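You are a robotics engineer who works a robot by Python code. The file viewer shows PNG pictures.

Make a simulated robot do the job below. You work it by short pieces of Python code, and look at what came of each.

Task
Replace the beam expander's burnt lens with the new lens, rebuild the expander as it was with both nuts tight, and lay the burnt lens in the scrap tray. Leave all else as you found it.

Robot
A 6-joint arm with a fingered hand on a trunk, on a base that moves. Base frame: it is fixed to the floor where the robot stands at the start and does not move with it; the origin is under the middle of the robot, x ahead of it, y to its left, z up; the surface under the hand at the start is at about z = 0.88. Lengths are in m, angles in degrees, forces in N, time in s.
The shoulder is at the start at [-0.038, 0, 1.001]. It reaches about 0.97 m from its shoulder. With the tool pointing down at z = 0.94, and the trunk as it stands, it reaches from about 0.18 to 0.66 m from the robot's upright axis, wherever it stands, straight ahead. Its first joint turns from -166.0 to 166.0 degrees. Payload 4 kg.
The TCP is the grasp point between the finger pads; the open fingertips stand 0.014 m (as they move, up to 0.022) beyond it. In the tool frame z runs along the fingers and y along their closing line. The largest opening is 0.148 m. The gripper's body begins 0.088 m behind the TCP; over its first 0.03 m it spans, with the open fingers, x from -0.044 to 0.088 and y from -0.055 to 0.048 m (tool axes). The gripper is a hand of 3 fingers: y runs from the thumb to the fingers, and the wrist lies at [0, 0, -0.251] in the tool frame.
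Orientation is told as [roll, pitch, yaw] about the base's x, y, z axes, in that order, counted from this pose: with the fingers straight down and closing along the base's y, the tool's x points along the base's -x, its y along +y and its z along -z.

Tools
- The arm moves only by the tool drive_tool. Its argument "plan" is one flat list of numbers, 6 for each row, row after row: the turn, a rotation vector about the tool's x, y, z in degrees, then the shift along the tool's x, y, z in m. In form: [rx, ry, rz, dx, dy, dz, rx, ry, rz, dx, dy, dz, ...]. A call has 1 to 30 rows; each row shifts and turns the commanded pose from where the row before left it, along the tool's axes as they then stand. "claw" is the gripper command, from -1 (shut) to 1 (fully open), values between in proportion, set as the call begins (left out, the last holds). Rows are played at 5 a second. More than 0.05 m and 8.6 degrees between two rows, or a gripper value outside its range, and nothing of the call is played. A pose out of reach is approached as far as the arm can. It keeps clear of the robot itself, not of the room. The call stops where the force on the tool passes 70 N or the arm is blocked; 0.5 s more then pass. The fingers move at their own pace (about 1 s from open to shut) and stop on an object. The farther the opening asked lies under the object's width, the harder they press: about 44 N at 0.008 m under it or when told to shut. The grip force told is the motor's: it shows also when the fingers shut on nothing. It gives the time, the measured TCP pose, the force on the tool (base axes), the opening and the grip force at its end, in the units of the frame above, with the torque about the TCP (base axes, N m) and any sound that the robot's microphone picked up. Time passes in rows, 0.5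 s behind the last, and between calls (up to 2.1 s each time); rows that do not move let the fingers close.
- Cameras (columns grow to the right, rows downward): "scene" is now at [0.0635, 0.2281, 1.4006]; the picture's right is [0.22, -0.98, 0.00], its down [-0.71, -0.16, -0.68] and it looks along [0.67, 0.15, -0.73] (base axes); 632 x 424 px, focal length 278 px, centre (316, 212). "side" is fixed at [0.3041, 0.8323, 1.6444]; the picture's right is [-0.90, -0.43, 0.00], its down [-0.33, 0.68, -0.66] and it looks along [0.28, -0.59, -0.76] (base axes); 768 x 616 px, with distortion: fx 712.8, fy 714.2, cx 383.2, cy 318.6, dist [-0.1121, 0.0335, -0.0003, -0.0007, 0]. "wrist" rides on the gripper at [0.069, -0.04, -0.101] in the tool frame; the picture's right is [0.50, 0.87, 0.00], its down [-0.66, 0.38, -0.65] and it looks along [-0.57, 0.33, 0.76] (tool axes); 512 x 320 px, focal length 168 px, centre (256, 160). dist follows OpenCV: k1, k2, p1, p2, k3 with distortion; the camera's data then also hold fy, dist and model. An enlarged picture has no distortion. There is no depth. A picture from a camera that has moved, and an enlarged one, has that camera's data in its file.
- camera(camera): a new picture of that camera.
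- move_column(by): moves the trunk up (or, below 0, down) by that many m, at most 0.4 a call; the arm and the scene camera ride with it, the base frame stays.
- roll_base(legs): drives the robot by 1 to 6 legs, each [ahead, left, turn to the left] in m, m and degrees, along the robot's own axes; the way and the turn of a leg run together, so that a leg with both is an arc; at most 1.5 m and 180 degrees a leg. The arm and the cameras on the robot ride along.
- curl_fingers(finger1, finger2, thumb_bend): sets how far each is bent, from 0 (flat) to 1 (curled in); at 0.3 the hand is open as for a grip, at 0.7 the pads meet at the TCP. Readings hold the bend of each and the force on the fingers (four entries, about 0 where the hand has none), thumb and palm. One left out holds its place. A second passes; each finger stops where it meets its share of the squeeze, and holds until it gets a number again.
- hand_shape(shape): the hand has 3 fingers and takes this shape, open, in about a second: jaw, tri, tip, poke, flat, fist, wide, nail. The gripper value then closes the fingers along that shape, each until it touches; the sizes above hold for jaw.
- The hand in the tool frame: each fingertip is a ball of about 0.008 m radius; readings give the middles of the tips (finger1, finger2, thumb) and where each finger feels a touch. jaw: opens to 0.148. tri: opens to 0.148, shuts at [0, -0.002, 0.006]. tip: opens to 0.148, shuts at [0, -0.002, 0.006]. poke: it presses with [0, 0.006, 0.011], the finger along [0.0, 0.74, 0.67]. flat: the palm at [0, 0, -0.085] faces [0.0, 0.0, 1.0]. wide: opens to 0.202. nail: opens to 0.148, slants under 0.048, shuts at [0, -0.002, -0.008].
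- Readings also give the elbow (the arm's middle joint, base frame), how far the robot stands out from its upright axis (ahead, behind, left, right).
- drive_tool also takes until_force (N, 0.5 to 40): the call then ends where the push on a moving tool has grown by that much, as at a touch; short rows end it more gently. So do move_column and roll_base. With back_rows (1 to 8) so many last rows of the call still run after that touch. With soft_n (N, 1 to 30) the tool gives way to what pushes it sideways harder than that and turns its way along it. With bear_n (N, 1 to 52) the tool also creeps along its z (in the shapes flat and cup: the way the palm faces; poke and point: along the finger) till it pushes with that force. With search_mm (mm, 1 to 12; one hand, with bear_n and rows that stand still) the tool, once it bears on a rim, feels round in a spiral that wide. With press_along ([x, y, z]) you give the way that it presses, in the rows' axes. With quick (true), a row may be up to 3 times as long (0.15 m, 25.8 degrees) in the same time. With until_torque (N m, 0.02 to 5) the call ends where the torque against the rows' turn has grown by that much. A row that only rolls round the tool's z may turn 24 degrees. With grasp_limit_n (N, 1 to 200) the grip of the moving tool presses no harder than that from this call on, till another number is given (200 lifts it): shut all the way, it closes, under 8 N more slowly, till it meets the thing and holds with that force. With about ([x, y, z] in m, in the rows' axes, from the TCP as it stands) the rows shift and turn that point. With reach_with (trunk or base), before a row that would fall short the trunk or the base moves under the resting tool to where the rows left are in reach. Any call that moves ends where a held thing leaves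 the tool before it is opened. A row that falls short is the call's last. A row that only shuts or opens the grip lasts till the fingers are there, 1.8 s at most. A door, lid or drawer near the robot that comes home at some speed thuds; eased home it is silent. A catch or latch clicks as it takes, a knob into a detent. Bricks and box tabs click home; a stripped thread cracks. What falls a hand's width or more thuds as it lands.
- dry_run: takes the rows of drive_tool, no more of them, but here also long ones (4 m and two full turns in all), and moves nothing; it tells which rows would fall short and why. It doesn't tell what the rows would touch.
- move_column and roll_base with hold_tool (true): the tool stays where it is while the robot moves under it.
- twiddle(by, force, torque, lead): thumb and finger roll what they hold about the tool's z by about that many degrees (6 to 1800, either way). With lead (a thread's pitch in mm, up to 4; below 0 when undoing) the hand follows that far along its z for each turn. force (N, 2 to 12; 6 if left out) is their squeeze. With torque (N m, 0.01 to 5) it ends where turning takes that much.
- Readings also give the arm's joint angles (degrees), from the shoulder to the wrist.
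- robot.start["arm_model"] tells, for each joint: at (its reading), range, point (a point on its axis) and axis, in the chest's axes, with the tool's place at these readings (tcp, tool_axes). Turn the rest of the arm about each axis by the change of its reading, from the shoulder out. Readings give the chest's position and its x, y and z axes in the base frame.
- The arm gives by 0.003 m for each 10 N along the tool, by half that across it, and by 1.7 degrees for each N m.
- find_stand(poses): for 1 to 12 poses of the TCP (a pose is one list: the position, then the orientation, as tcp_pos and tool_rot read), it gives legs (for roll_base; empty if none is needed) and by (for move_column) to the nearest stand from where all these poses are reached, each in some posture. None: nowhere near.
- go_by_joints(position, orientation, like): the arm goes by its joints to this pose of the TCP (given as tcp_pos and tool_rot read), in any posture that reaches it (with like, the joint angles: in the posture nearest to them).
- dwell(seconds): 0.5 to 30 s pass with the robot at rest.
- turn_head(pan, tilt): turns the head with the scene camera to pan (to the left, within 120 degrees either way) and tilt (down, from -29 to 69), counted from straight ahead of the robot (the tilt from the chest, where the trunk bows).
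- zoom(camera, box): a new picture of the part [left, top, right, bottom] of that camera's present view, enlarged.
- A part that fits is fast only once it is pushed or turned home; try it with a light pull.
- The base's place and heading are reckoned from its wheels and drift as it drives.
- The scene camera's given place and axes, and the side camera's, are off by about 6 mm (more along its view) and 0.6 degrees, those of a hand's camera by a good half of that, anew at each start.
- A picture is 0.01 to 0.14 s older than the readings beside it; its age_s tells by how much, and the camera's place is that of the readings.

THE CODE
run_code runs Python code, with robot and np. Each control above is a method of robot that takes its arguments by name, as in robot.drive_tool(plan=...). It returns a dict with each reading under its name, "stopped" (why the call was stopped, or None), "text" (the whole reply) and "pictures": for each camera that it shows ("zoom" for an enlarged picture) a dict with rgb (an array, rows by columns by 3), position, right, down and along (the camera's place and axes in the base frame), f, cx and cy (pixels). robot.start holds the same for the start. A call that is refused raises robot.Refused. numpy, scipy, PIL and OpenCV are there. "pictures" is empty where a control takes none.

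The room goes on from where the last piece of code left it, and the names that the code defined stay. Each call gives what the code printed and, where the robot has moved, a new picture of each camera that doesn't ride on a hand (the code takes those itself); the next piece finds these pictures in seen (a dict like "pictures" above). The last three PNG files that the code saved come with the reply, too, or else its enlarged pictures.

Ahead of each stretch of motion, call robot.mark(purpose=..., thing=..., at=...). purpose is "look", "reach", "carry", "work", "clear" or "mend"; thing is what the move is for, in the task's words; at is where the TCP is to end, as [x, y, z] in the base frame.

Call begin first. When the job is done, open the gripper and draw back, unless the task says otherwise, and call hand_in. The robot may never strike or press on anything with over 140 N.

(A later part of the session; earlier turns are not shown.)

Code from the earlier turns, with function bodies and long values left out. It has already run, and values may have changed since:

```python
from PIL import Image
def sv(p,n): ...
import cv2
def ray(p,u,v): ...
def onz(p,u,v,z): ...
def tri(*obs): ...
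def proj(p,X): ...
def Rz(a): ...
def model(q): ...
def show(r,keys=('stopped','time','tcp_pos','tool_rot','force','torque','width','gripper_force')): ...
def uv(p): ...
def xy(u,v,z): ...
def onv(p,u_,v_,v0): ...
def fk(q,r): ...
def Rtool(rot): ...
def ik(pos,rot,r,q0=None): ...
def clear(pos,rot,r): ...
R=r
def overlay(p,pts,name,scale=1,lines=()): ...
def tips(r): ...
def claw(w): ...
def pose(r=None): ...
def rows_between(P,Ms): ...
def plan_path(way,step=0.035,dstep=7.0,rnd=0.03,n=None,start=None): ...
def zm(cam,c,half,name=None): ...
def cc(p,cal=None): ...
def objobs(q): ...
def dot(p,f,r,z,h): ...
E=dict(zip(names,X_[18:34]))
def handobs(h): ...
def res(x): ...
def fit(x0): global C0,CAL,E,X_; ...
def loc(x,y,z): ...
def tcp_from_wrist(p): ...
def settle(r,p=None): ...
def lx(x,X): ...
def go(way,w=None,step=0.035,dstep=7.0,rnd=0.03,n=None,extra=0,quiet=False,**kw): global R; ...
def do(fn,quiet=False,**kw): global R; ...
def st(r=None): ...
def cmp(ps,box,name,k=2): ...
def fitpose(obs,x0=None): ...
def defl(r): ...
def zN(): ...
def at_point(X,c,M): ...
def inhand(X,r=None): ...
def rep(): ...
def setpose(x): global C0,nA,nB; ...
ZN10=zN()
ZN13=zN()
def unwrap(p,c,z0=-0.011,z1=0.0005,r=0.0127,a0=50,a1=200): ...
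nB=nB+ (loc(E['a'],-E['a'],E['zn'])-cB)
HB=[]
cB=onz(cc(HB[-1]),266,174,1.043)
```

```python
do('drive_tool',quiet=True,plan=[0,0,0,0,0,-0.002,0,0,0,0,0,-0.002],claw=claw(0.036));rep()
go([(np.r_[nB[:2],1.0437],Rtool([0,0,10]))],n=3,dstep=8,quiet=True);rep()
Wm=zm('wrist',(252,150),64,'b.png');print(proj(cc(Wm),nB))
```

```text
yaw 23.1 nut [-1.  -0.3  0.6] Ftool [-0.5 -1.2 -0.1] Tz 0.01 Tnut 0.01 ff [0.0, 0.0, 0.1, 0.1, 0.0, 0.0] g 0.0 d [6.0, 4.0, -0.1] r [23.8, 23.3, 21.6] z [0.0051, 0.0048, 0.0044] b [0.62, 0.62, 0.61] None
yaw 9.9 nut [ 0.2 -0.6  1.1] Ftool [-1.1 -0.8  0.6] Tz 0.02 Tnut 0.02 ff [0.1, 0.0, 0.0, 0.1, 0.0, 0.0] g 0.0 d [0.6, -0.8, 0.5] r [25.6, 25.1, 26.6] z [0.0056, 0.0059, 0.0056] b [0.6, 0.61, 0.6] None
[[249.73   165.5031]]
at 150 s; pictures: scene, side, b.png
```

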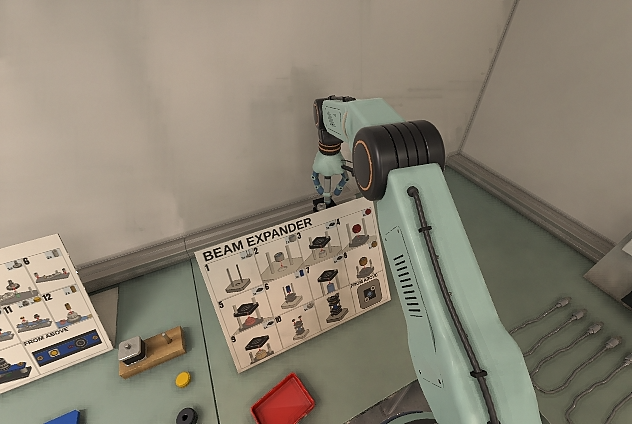

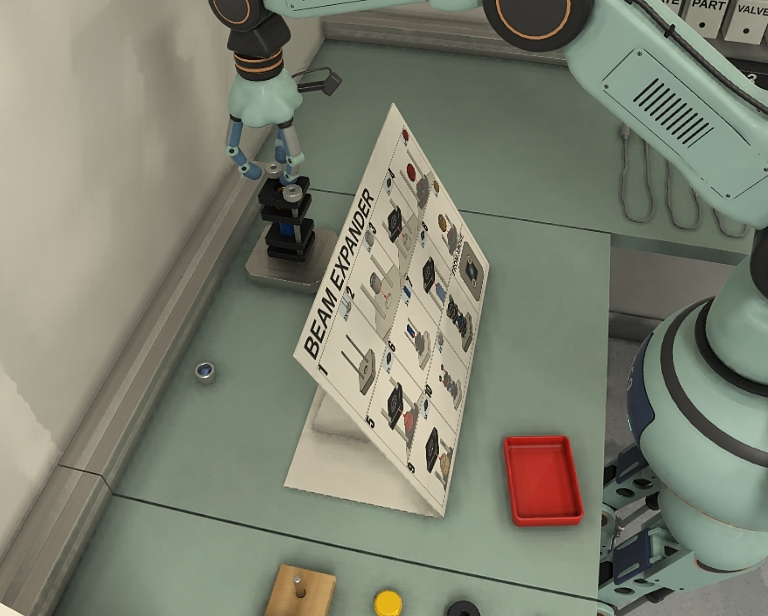

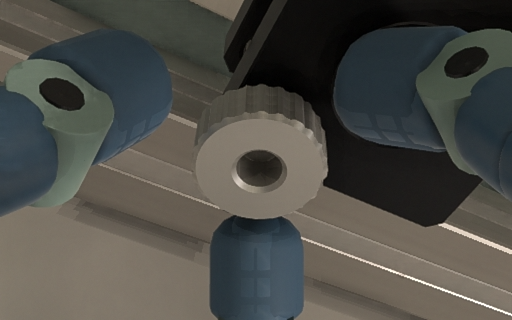

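```python
def twist(sign,limit,nmax=12,Tstop=0.6,fx=2.5,big=6,small=4,pre=(0,0,0),close=True,cpx=None,easy=0.25):
    """sign -1 undo, +1 tighten"""
    global HB
    if close:
        do('drive_tool',quiet=True,plan=[0,0,0,*pre]+[0.0]*24,claw=claw(0.012),grasp_limit_n=limit);rep()
    HB=[zN()];peak=0;I=np.zeros(2);tot=0
    for i in range(nmax):
        P,M=pose();F=M.T@np.array(R['force']);d=-sign*np.array(defl(R)[0][:2]);I+=d
        dy=np.clip(0.10*F[1]+(-sign)*0.12*(d[0]-d[1]),-0.6,0.6)*1e-3
        dx=np.clip(0.10*(F[0]+sign*fx*(i>0)),-0.6,0.6)*1e-3
        a=big if d.mean()<3.6 else small
        if R['joint angles'][6]+sign*a<-168 or R['joint angles'][6]+sign*a>168: print('wrist limit');break
        do('drive_tool',quiet=True,plan=[0,0,sign*a,dx,dy,0]);rep();HB.append(zN());tot+=a
        d=-sign*np.array(defl(R)[0][:2]);T=sign*R['torque'][2];peak=max(peak,T)
        if T>Tstop or d.min()<-1.5 or R['stopped'] or np.hypot(*R['force'][:2])>8: break
        if tot>30 and T<easy: print('easy');break
robot.mark(purpose='work',thing='far nut',at=[float(nB[0]),float(nB[1]),1.0437])
twist(-1,28,nmax=6,pre=(0.0005,0.0009,0))
Image.fromarray(np.vstack([unwrap(p,cB)[20:130] for p in HB])).save('a.png')
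```

```text
yaw 10.0 nut [ 1.  -0.9 -1.5] Ftool [-0.5 -0.   0.5] Tz 0.02 Tnut 0.02 ff [15.7, 16.8, 0.1, 0.0, 15.7, 0.0] g 28.2 d [-0.9, 0.9, 0.5] r [18.2, 18.6, 17.1] z [0.0045, 0.0049, 0.0045] b [0.65, 0.65, 0.64] None
yaw 15.8 nut [-0.   1.  -1.7] Ftool [1.5 0.1 4.3] Tz -0.03 Tnut -0.03 ff [22.1, 24.5, 0.1, 0.0, 21.3, 0.0] g 28.0 d [0.5, 2.0, 0.5] r [16.9, 18.7, 16.9] z [0.0048, 0.0053, 0.004] b [0.66, 0.65, 0.64] None
yaw 21.7 nut [ 0.1  0.9 -0.6] Ftool [3.3 0.6 5.2] Tz -0.1 Tnut -0.1 ff [21.9, 25.2, 0.0, 0.0, 21.9, 0.0] g 27.9 d [1.8, 3.6, -0.7] r [16.5, 19.4, 16.4] z [0.0055, 0.0042, 0.004] b [0.66, 0.65, 0.64] None
yaw 27.5 nut [1.4 1.  0.3] Ftool [2.  0.3 5. ] Tz -0.19 Tnut -0.19 ff [22.4, 25.2, 0.0, 0.0, 22.1, 0.1] g 28.4 d [3.9, 3.6, -0.7] r [17.7, 19.4, 16.4] z [0.0049, 0.0042, 0.004] b [0.66, 0.65, 0.64] None
yaw 31.4 nut [3.  0.5 0.4] Ftool [-2.  -0.5  3.8] Tz -0.18 Tnut -0.18 ff [26.4, 24.1, 0.0, 0.0, 21.1, 0.0] g 27.8 d [3.7, 4.0, -0.7] r [18.6, 17.3, 16.4] z [0.0051, 0.0053, 0.004] b [0.65, 0.66, 0.64] None
yaw 35.4 nut [1.1 0.1 0.2] Ftool [-2.9 -0.7  4. ] Tz -0.33 Tnut -0.33 ff [28.7, 24.9, 0.1, 0.0, 21.4, 0.0] g 28.0 d [3.7, 3.9, -0.7] r [18.6, 16.8, 16.4] z [0.0051, 0.0052, 0.004] b [0.65, 0.66, 0.64] None
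yaw 39.6 nut [-0.6  3.2  3.2] Ftool [ 4.3 -6.7  0.1] Tz 0.03 Tnut 0.02 ff [0.0, 0.0, 0.0, 0.1, 8.8, 0.0] g 28.3 d [-10.9, -14.8, -0.3] r [13.8, 16.2, 11.4] z [0.0005, -0.0104, 0.0007] b [0.72, 0.8, 0.65] None
at 156 s; pictures: scene, side, a.png
```

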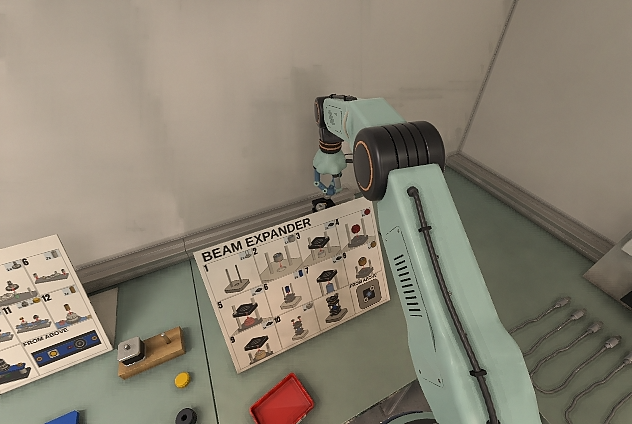

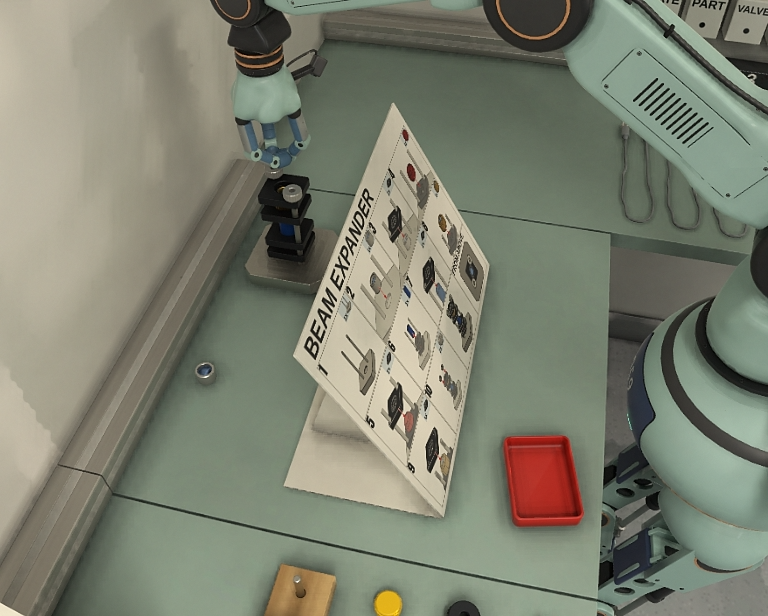

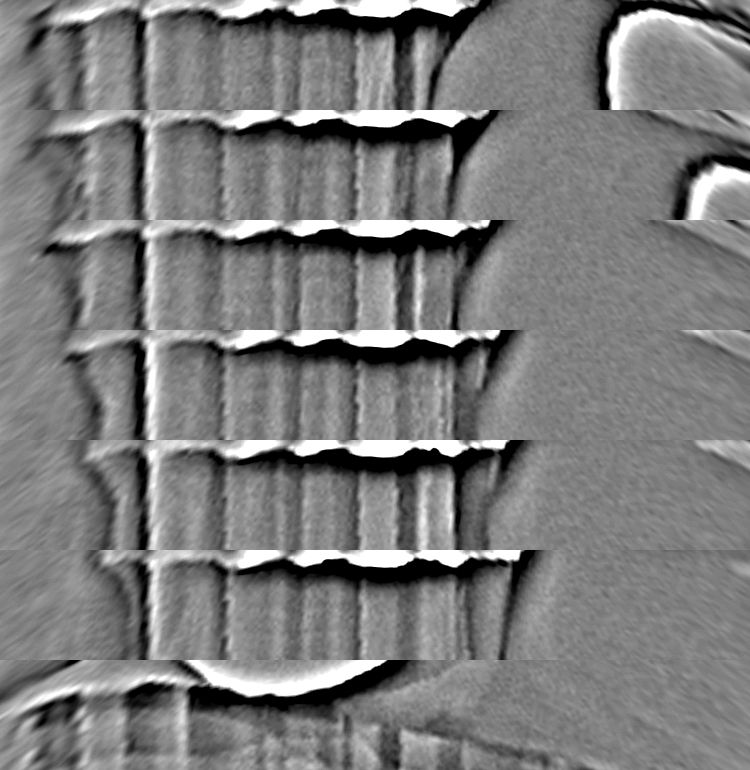

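```python
robot.mark(purpose='mend',thing='far nut, after the grip collapsed',at=[float(nB[0]),float(nB[1]),1.052])
do('drive_tool',quiet=True,plan=[0,0,0,0,0,-0.004]*2+[0,0,8,0,0,0]*3,claw=claw(0.038));rep();st()
Z=zN();sv(Z,'b.png');ZB2=Z
Wm=zm('wrist',(252,140),43,'c.png')
```

```text
yaw 16.0 nut [0.9 0.2 7.6] Ftool [-0.8 -0.2  0.2] Tz 0.02 Tnut 0.02 ff [0.1, 0.0, 0.0, 0.0, 0.1, 0.0] g 0.1 d [0.2, 0.2, -1.2] r [26.8, 28.3, 27.2] z [0.0056, 0.0065, 0.0061] b [0.6, 0.6, 0.6] None
stop None | t 158.5 | uvz [ 0.8217 -0.0052  1.0506] rot [ 0.2  0.3 16. ] F [0.8, 0.0, -0.2] T [0.0, 0.01, 0.02] w 0.0388 g 0.1 ff [0.1, 0.0, 0.0, 0.0, 0.1, 0.0] bend [0.6, 0.6, 0.6] tips [[0.0231, 0.0136, 0.0056], [-0.0246, 0.014, 0.0065], [-0.0012, -0.0272, 0.0061]] J [12.2, 48.7, 0.0, 53.5, 1.0, 74.0, -105.4] chest [0.1434 0.1316 1.1691]
at 159 s; pictures: scene, side, b.png, c.png
```

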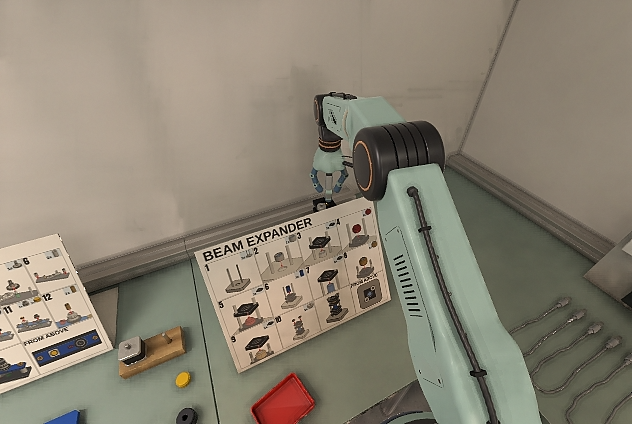

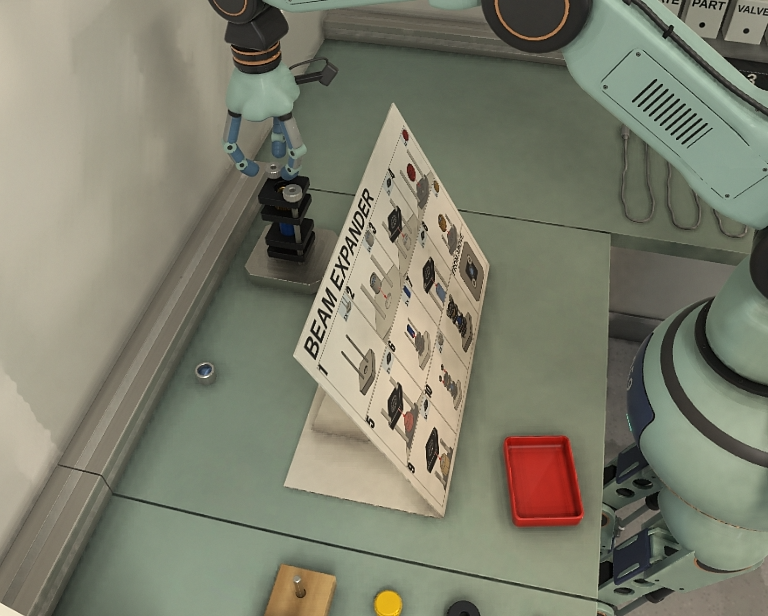

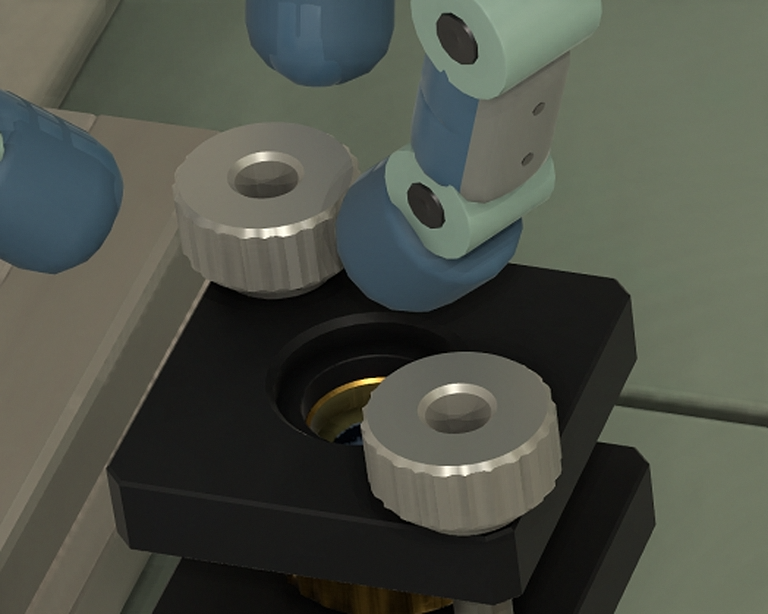

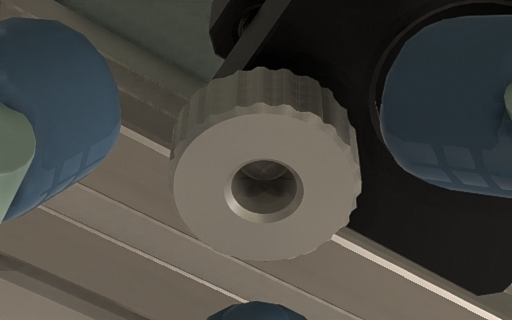

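```python
cB=onz(cc(ZB2),266,174,1.043)
Image.fromarray(np.vstack([unwrap(ZN10,onz(cc(ZN10),270,174,1.043)),unwrap(HB[0],cB),unwrap(ZB2,cB)])).resize((1125,1035)).save('a.png')
```

```text
at 159 s; pictures: a.png
```

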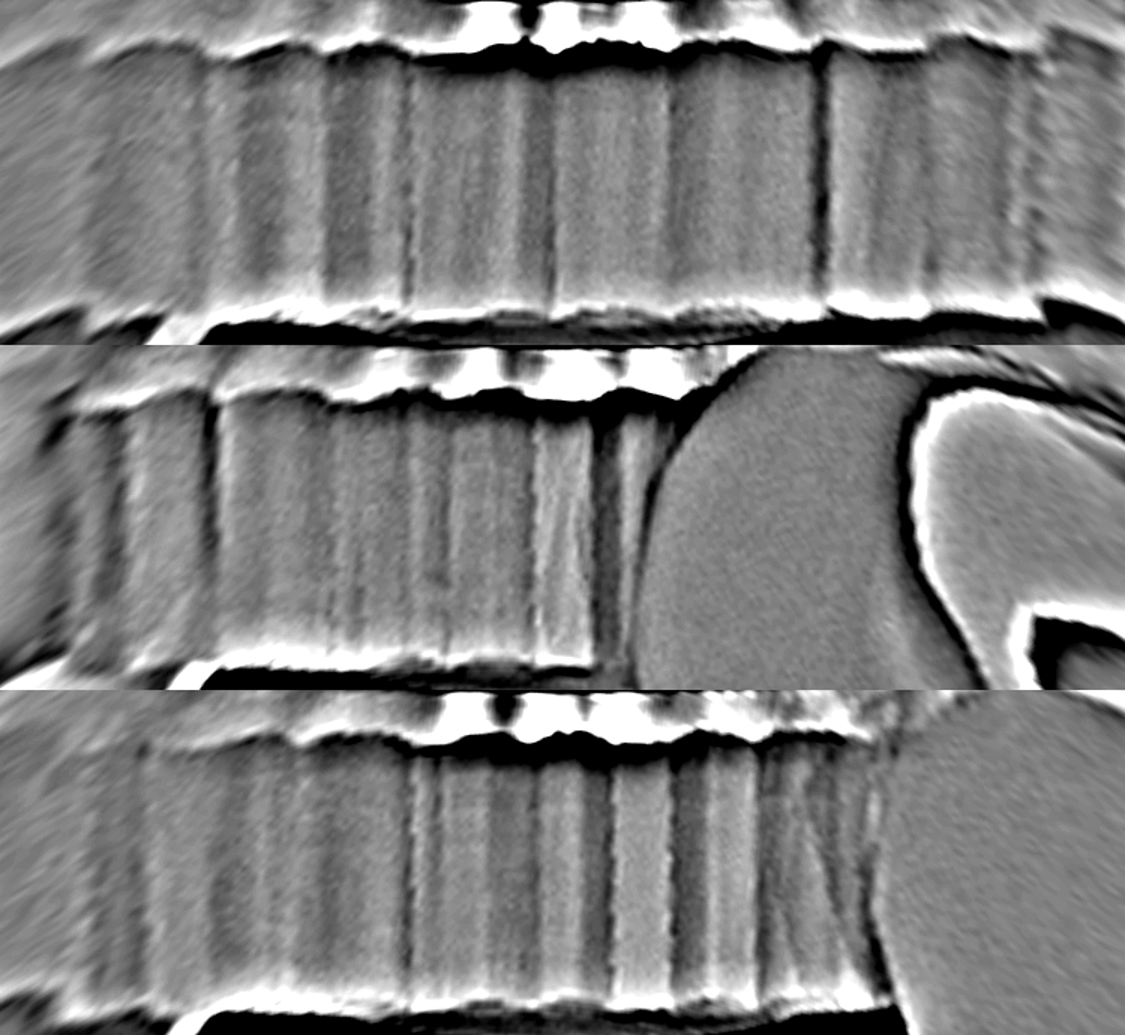

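```python
def twist(sign,limit,nmax=12,Tstop=0.6,fx=1.0,big=6,small=5,pre=(0,0,0),close=True,easy=0.12,adapt=True):
    global HB
    if close:
        do('drive_tool',quiet=True,plan=[0,0,0,*pre]+[0.0]*24,claw=claw(0.012),grasp_limit_n=limit);rep()
    HB=[zN()];peak=0;tot=0;lim=limit;Tf=0
    for i in range(nmax):
        P,M=pose();F=M.T@np.array(R['force']);d=-sign*np.array(defl(R)[0][:2])
        dy=np.clip(0.10*F[1]+(-sign)*0.12*(d[0]-d[1]),-0.6,0.6)*1e-3
        dx=np.clip(0.10*(F[0]+sign*fx*(i>0)),-0.6,0.6)*1e-3
        dz=np.clip(0.12*F[2],-0.5,0.5)*1e-3 if abs(F[2])>2 else 0
        a=big if d.mean()<3.6 else small
        if abs(R['joint angles'][6]+sign*a)>168: print('wrist limit');break
        if adapt and tot>24 and d.mean()<2.0: lim=min(lim,max(10,60*Tf+3))
        do('drive_tool',quiet=True,plan=[0,0,sign*a,dx,dy,dz],grasp_limit_n=lim);rep();HB.append(zN());tot+=a
        d=-sign*np.array(defl(R)[0][:2]);T=sign*R['torque'][2];peak=max(peak,T);Tf=0.5*Tf+0.5*T
        if T>Tstop or d.min()<-3 or R['stopped'] or np.hypot(*R['force'][:2])>8: break
        if tot>36 and Tf<easy: print('easy');break
robot.mark(purpose='work',thing='far nut',at=[float(nB[0]),float(nB[1]),1.0437])
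go([(np.r_[nB[:2],1.0437],Rtool([0,0,0]))],n=3,dstep=8,quiet=True);rep()
twist(-1,20,nmax=5)
Image.fromarray(np.vstack([unwrap(p,cB)[20:130] for p in HB])).save('a.png')
```

```text
yaw 0.1 nut [ 0.8 -1.   1.4] Ftool [ 0.2 -0.4 -1. ] Tz -0.02 Tnut -0.02 ff [0.0, 0.0, 0.0, 0.1, 0.1, 0.0] g 0.0 d [0.2, 0.2, -1.2] r [26.8, 28.3, 27.2] z [0.0056, 0.0065, 0.0061] b [0.6, 0.6, 0.6] None
yaw 0.1 nut [0.7 0.6 0.7] Ftool [ 0.4 -0.2 -0.1] Tz 0.03 Tnut 0.03 ff [18.3, 17.7, 0.0, 0.0, 17.3, 0.0] g 20.4 d [-0.6, 0.6, -0.3] r [17.7, 18.8, 16.2] z [0.0048, 0.006, 0.0057] b [0.65, 0.65, 0.64] None
yaw 5.8 nut [ 0.9 -0.1  1.5] Ftool [2.2 1.2 2.2] Tz -0.06 Tnut -0.06 ff [16.8, 18.4, 0.0, 0.1, 16.6, 0.1] g 20.1 d [0.7, 1.6, -0.3] r [17.8, 19.0, 16.2] z [0.005, 0.0055, 0.0057] b [0.65, 0.65, 0.64] None
yaw 11.9 nut [0.2 0.2 1.5] Ftool [1.4 2.1 4.3] Tz -0.11 Tnut -0.11 ff [16.3, 19.3, 0.0, 0.0, 16.4, 0.0] g 20.5 d [3.1, 2.4, 0.4] r [19.1, 19.1, 16.0] z [0.0053, 0.0051, 0.0054] b [0.65, 0.65, 0.64] None
yaw 18.0 nut [0.2 1.2 1.5] Ftool [1.5 0.6 0.4] Tz -0.23 Tnut -0.23 ff [17.1, 19.5, 0.0, 0.0, 16.9, 0.1] g 20.3 d [3.1, 2.4, 0.4] r [19.1, 19.1, 16.0] z [0.0053, 0.0051, 0.0054] b [0.65, 0.65, 0.64] None
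yaw 23.7 nut [ 0.7 -0.3 -0. ] Ftool [-2.6 -1.5 -0.4] Tz -0.16 Tnut -0.16 ff [17.6, 20.0, 0.0, 0.0, 18.1, 0.1] g 20.0 d [1.5, 1.6, -0.8] r [17.9, 19.0, 16.7] z [0.0046, 0.0049, 0.0051] b [0.65, 0.65, 0.64] None
yaw 29.5 nut [ 1.4 -0.1  1.9] Ftool [0.1 0.6 0.7] Tz -0.19 Tnut -0.19 ff [19.1, 19.6, 0.0, 0.0, 17.3, 0.0] g 20.0 d [1.5, 1.5, -0.1] r [17.9, 18.6, 16.7] z [0.0046, 0.0043, 0.0049] b [0.65, 0.65, 0.64] None
at 165 s; pictures: scene, side, a.png
```

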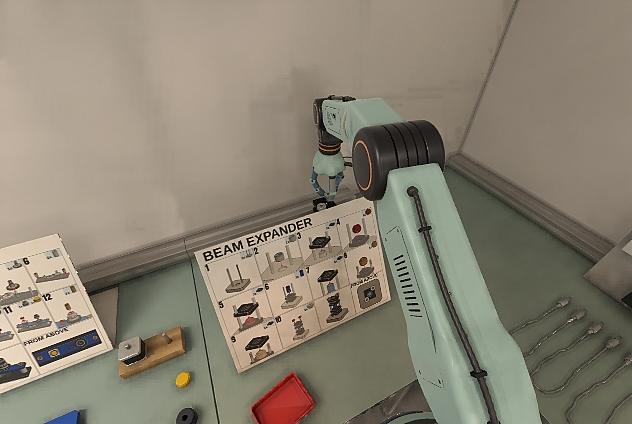

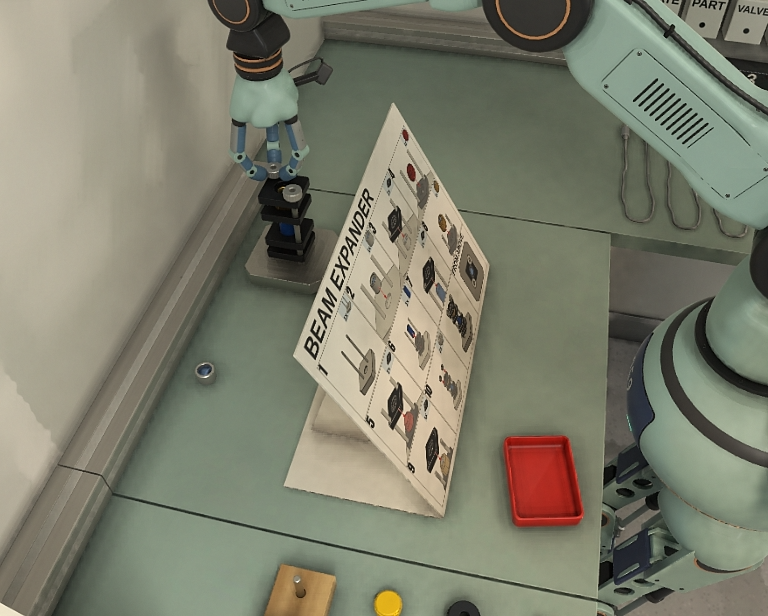

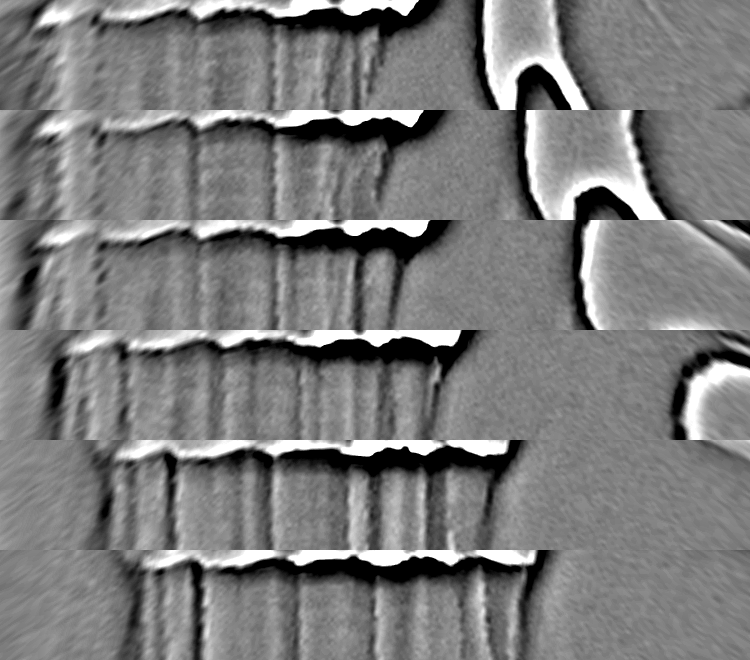

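```python
do('drive_tool',quiet=True,plan=[0,0,-4,0,0,0]*4,grasp_limit_n=14);rep()
if min(defl(R)[0][:2])>-3 and not R['stopped']:
    do('drive_tool',quiet=True,plan=[0,0,-5,0,0,0]*6,grasp_limit_n=11);rep();st()
sv(zN(),'a.png')
```

```text
yaw 45.5 nut [1.9 1.5 1.8] Ftool [-2.3 -1.4 -0.7] Tz -0.19 Tnut -0.19 ff [13.0, 13.9, 0.0, 0.0, 11.3, 0.0] g 14.1 d [-0.7, -0.3, -0.2] r [18.0, 18.2, 17.2] z [0.0048, 0.0051, 0.0054] b [0.65, 0.65, 0.64] None
yaw 75.8 nut [1.2 0.6 1.8] Ftool [-0.5  0.8 -0.3] Tz -0.04 Tnut -0.04 ff [7.7, 9.7, 0.0, 0.0, 11.0, 0.0] g 10.7 d [-0.4, -3.6, -0.5] r [16.4, 19.1, 18.1] z [0.0056, 0.005, 0.0063] b [0.65, 0.65, 0.64] None
stop None | t 168.3 | uvz [ 0.8218 -0.0042  1.0448] rot [-0.4  0.4 75.8] F [-0.7, 0.7, 0.3] T [0.01, -0.02, -0.04] w 0.0216 g 10.7 ff [7.7, 9.7, 0.0, 0.0, 11.0, 0.0] bend [0.65, 0.65, 0.64] tips [[0.0144, 0.0079, 0.0056], [-0.0144, 0.0125, 0.005], [-0.0005, -0.0181, 0.0063]] J [12.0, 48.2, 0.0, 55.6, 0.5, 71.8, -164.7] chest [0.1426 0.1314 1.1686]
   > touch: [[0.0109, 0.0057, 0.0047], [-0.0104, 0.0082, 0.0054], [-0.0002, -0.0129, 0.0071]]
at 168 s; pictures: scene, side, a.png
```

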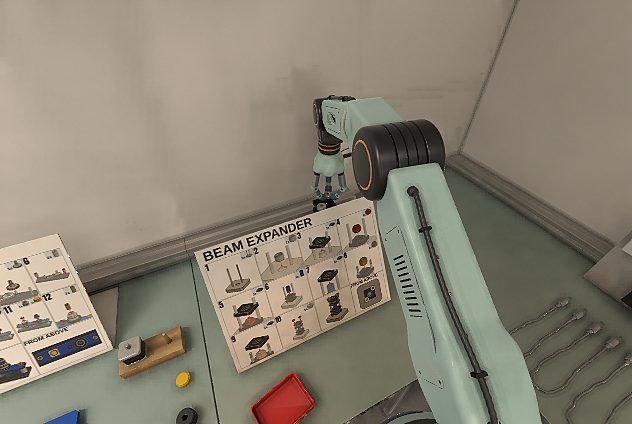

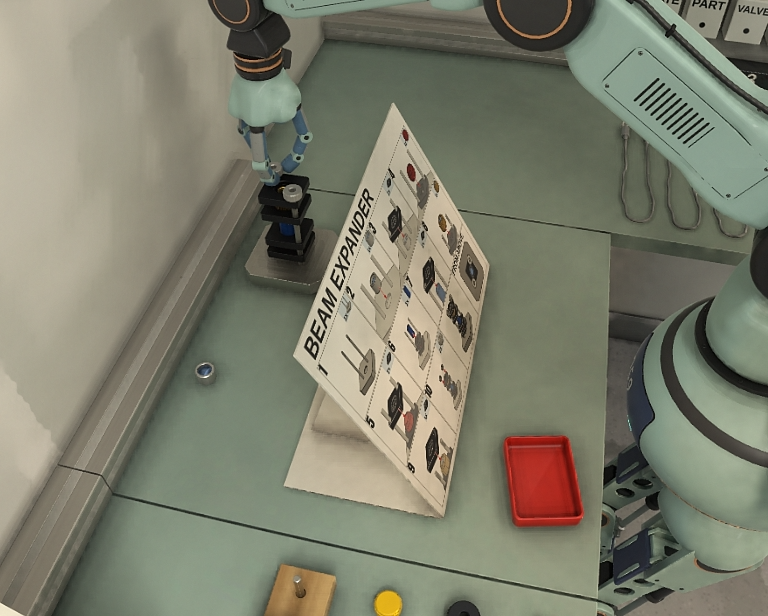

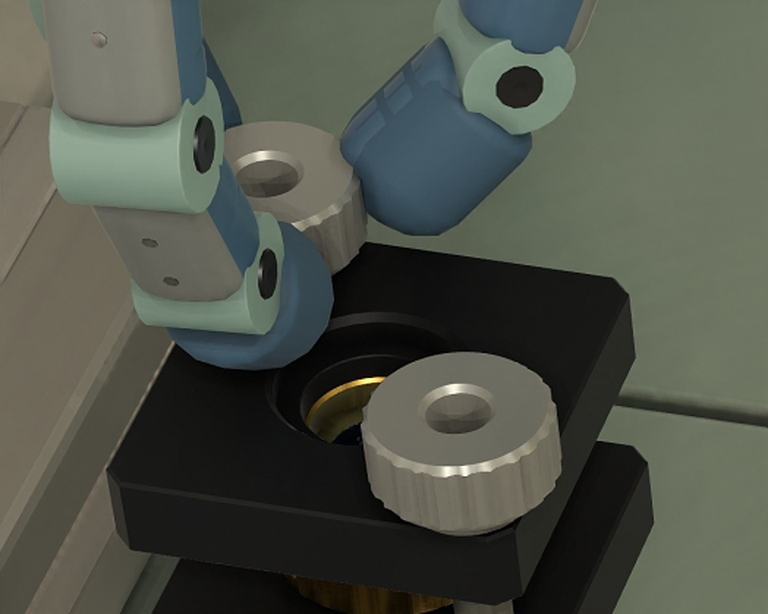

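```python
def rot_rows(total,dz=0.0,shift=(0,0,0),mx=23.0):
    n=int(np.ceil(abs(total)/mx))+1
    w=np.ones(n);w[0]=w[-1]=0.5;w/=w.sum()
    P,M=pose();out=[];ang=0
    sh=M.T@np.array(shift,float)
    for k in w:
        s=Rz(-ang)@(sh*k)
        out+=[0,0,float(total*k),float(s[0]),float(s[1]),float(s[2]+dz*k)];ang+=total*k
    return out
def windback(to,shift=(0,0,0),w=0.032):
    a=to-R['joint angles'][6]
    do('drive_tool',quiet=True,plan=[0.0]*12+rot_rows(a,shift=shift),claw=claw(w))
def spin(to,pitch,limit=8,**kw):
    a=to-R['joint angles'][6]
    do('drive_tool',quiet=True,plan=[0.0]*24+rot_rows(a,dz=pitch*a/360),claw=claw(0.012),grasp_limit_n=limit,**kw);return a
def hole(p,guess,tmpl,tc,half=45):
    # template match of a nut's hole
    t=tmpl['rgb'][tc[1]-30:tc[1]+30,tc[0]-half:tc[0]+half].astype(np.float32).mean(2)
    x0,y0=int(guess[0])-half-25,max(0,int(guess[1])-30-40)
    im=p['rgb'][y0:int(guess[1])+70,x0:int(guess[0])+half+25].astype(np.float32).mean(2)
    m=cv2.matchTemplate(im,t,cv2.TM_CCOEFF_NORMED);_,sc,_,l=cv2.minMaxLoc(m)
    return (x0+l[0]+half,y0+l[1]+30),round(sc,2)
windback(165);rep();st()
```

```text
yaw 106.2 nut [-0.9  0.9  2.5] Ftool [ 0.1 -0.5 -0.9] Tz 0.02 Tnut 0.02 ff [0.1, 0.1, 0.0, 0.0, 0.1, 0.0] g 0.1 d [0.7, 0.1, -0.5] r [23.5, 24.1, 24.0] z [0.0062, 0.0052, 0.0065] b [0.62, 0.61, 0.62] None
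stop None | t 173.0 | uvz [ 0.8217 -0.0058  1.0454] rot [ -0.1   0.4 106.2] F [0.5, 0.1, 0.9] T [-0.03, -0.01, 0.02] w 0.0311 g 0.1 ff [0.1, 0.1, 0.0, 0.0, 0.1, 0.0] bend [0.62, 0.61, 0.62] tips [[0.02, 0.0124, 0.0062], [-0.0209, 0.012, 0.0052], [-0.0005, -0.024, 0.0065]] J [12.1, 48.4, 0.0, 55.3, 0.5, 72.0, 164.7] chest [0.1425 0.1314 1.1686]
at 173 s; pictures: scene, side
```

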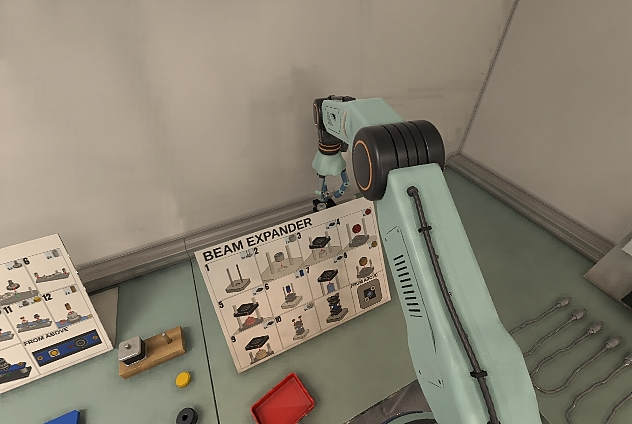

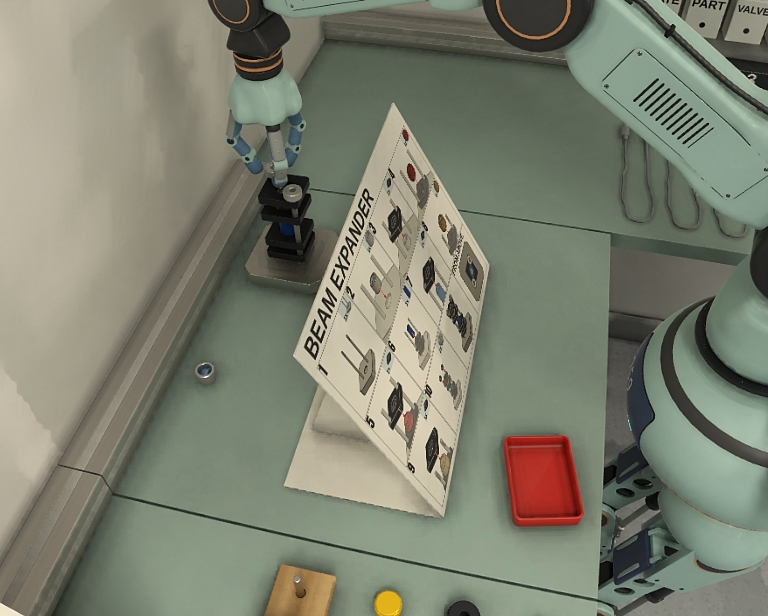

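```python
Z0=zN()
spin(-165,1.25e-3);rep();st()
Z1=zN();Image.fromarray(np.hstack([Z0['rgb'],Z1['rgb']])).save('a.png')
Wm=zm('wrist',(252,150),64,'b.png')
```

```text
yaw 75.8 nut [ 2.9 -1.   1.9] Ftool [-2.7  0.8  0.7] Tz -0.14 Tnut -0.14 ff [7.2, 7.1, 0.1, 0.1, 6.9, 0.1] g 7.5 d [2.4, 1.3, 0.9] r [17.2, 18.2, 18.9] z [0.0047, 0.0064, 0.0061] b [0.65, 0.65, 0.64] None
stop None | t 177.7 | uvz [ 0.8212 -0.0019  1.0448] rot [-0.2  0.1 75.8] F [-0.1, 2.8, -0.7] T [0.01, -0.02, -0.14] w 0.0219 g 7.5 ff [7.2, 7.1, 0.1, 0.1, 6.9, 0.1] bend [0.65, 0.65, 0.64] tips [[0.0136, 0.0106, 0.0047], [-0.0164, 0.008, 0.0064], [0.0009, -0.0189, 0.0061]] J [12.0, 48.2, 0.0, 55.4, 0.8, 72.0, -165.1] chest [0.1427 0.1316 1.1686]
   > touch: [[0.0109, 0.0069, 0.0045], [-0.0109, 0.0064, 0.0053], [0.0004, -0.0124, 0.0056]]
at 178 s; pictures: scene, side, a.png, b.png
```

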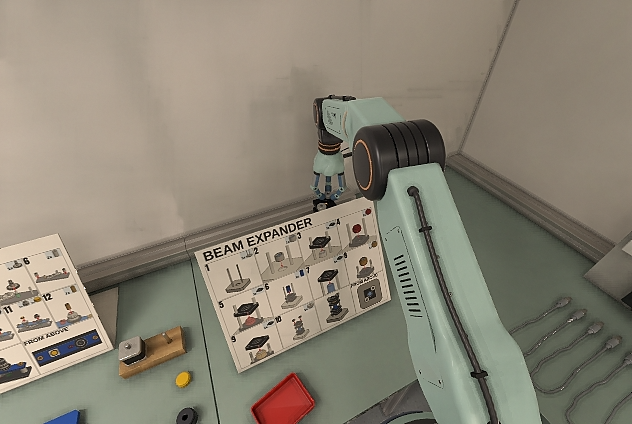

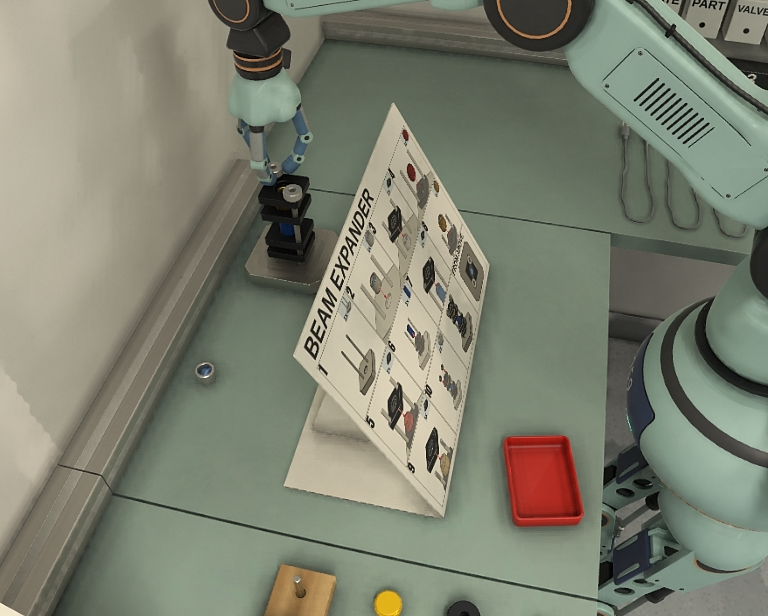

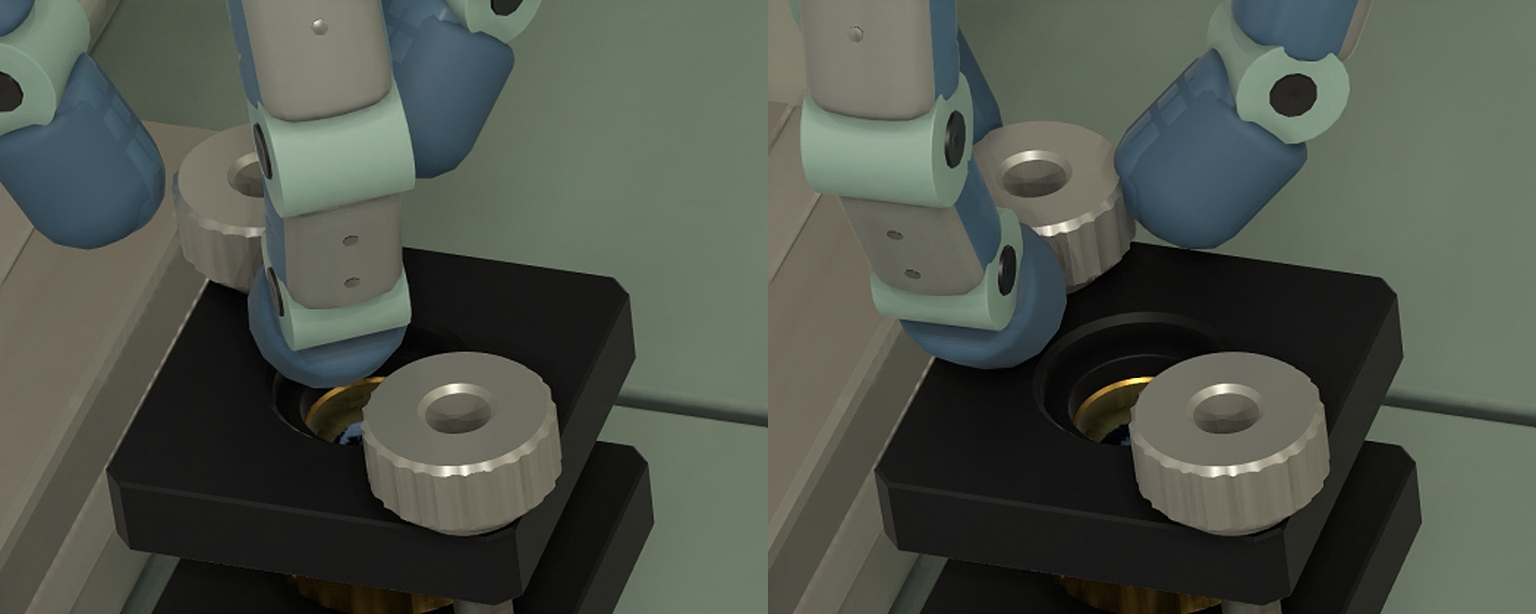

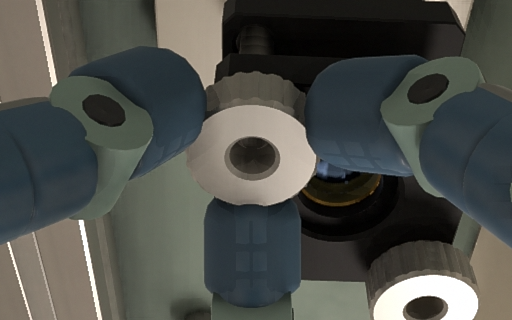

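```python
def recentre(target): 
    P,M=pose();return np.array(target)-P
windback(165,shift=xy(0,-0.0015,-0.0005));rep()
do('drive_tool',quiet=True,plan=[0.0]*24,claw=claw(0.012),grasp_limit_n=17);rep()
do('drive_tool',quiet=True,plan=[0,0,-2,0,0,0]*10);rep()
do('drive_tool',quiet=True,plan=[0,0,-4,0,0,0]*8);rep()
Z2=zN();sv(Z2,'a.png')
```

```text
yaw 105.9 nut [-0.5  0.4  3.1] Ftool [-0.7 -0.1  0.7] Tz 0.01 Tnut 0.01 ff [0.0, 0.1, 0.1, 0.1, 0.1, 0.0] g 0.0 d [0.9, 0.6, 0.1] r [24.1, 24.2, 24.1] z [0.0069, 0.0064, 0.0057] b [0.62, 0.61, 0.62] None
yaw 106.0 nut [-0.7  0.2  2.4] Ftool [-0.4  0.4 -0.1] Tz -0.03 Tnut -0.03 ff [10.2, 11.2, 0.1, 0.0, 9.9, 0.0] g 11.7 d [-0.5, -0.6, -0.1] r [16.0, 19.6, 18.6] z [0.0057, 0.0057, 0.0049] b [0.66, 0.64, 0.64] None
yaw 125.4 nut [-1.1  0.1  1.7] Ftool [ 1.3 -0.2 -0.6] Tz -0.14 Tnut -0.14 ff [16.5, 15.8, 0.1, 0.1, 16.0, 0.0] g 17.2 d [1.1, 3.3, -0.1] r [16.1, 19.5, 18.6] z [0.0059, 0.0063, 0.0049] b [0.66, 0.64, 0.64] None
yaw 157.8 nut [-0.6  0.2  3.1] Ftool [-2.1 -2.6 -0.2] Tz -0.13 Tnut -0.13 ff [17.5, 12.7, 0.1, 0.1, 17.3, 0.0] g 17.2 d [-2.8, -4.1, 0.4] r [17.0, 17.2, 18.7] z [0.006, 0.0049, 0.0059] b [0.65, 0.66, 0.64] None
at 188 s; pictures: scene, side, a.png
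```

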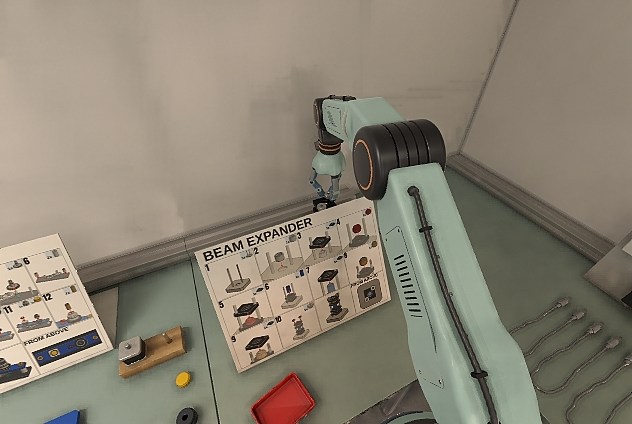

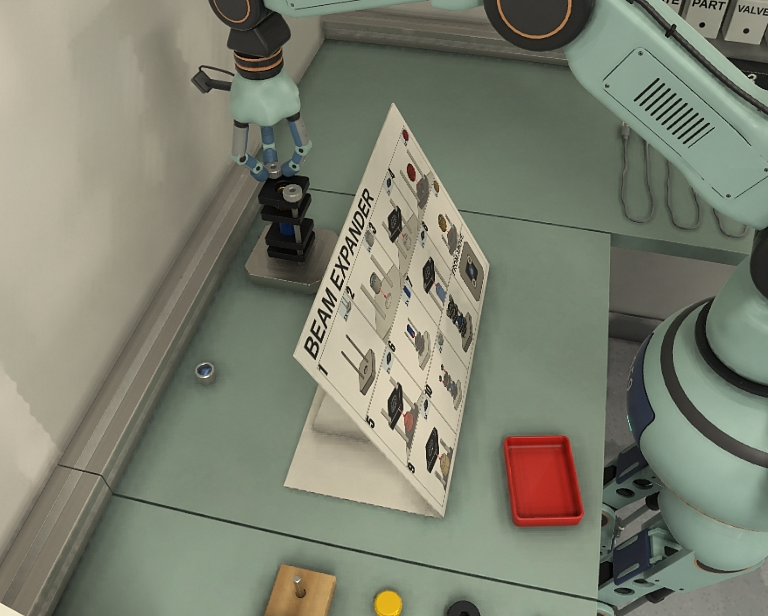

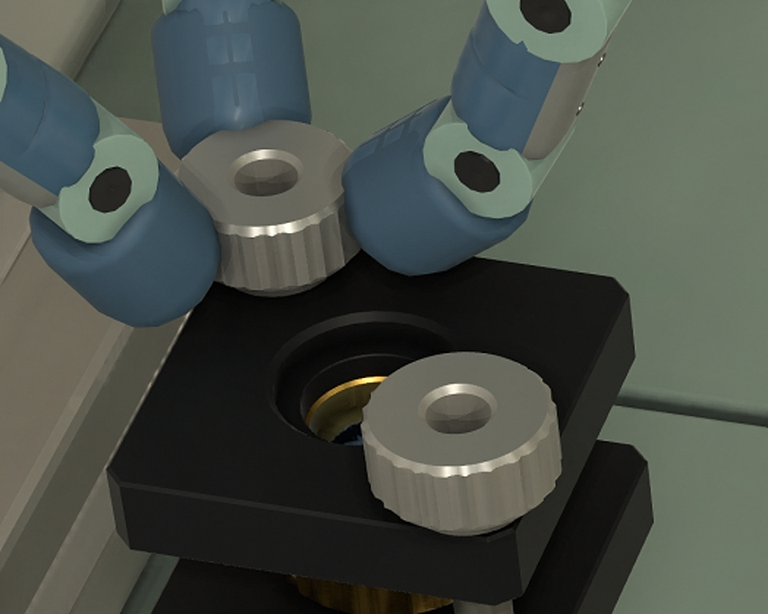

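```python
do('drive_tool',quiet=True,plan=[0,0,-6,0,0,-0.00002]*10,grasp_limit_n=13);rep();Z3=zN()
if min(defl(R)[0][:2])>-6 and not R['stopped']:
    do('drive_tool',quiet=True,plan=[0,0,-10,0,0,-0.00004]*7);rep()
Z4=zN();Image.fromarray(np.hstack([Z3['rgb'],Z4['rgb']])).save('a.png')
```

```text
yaw -142.3 nut [-0.4 -1.6  3.7] Ftool [ 5.1 -1.   0.2] Tz -0.13 Tnut -0.12 ff [13.1, 9.7, 0.1, 0.0, 14.5, 0.1] g 12.7 d [0.8, 1.3, 0.4] r [17.0, 17.8, 18.7] z [0.0057, 0.0056, 0.0059] b [0.65, 0.65, 0.64] None
yaw -72.0 nut [1.4 0.2 2.8] Ftool [ 3.3  2.9 -0.2] Tz -0.05 Tnut -0.05 ff [14.1, 10.3, 0.0, 0.0, 12.5, 0.0] g 13.1 d [-3.2, -0.7, 0.4] r [18.5, 18.0, 18.8] z [0.0056, 0.005, 0.0048] b [0.64, 0.65, 0.64] None
at 193 s; pictures: scene, side, a.png
```

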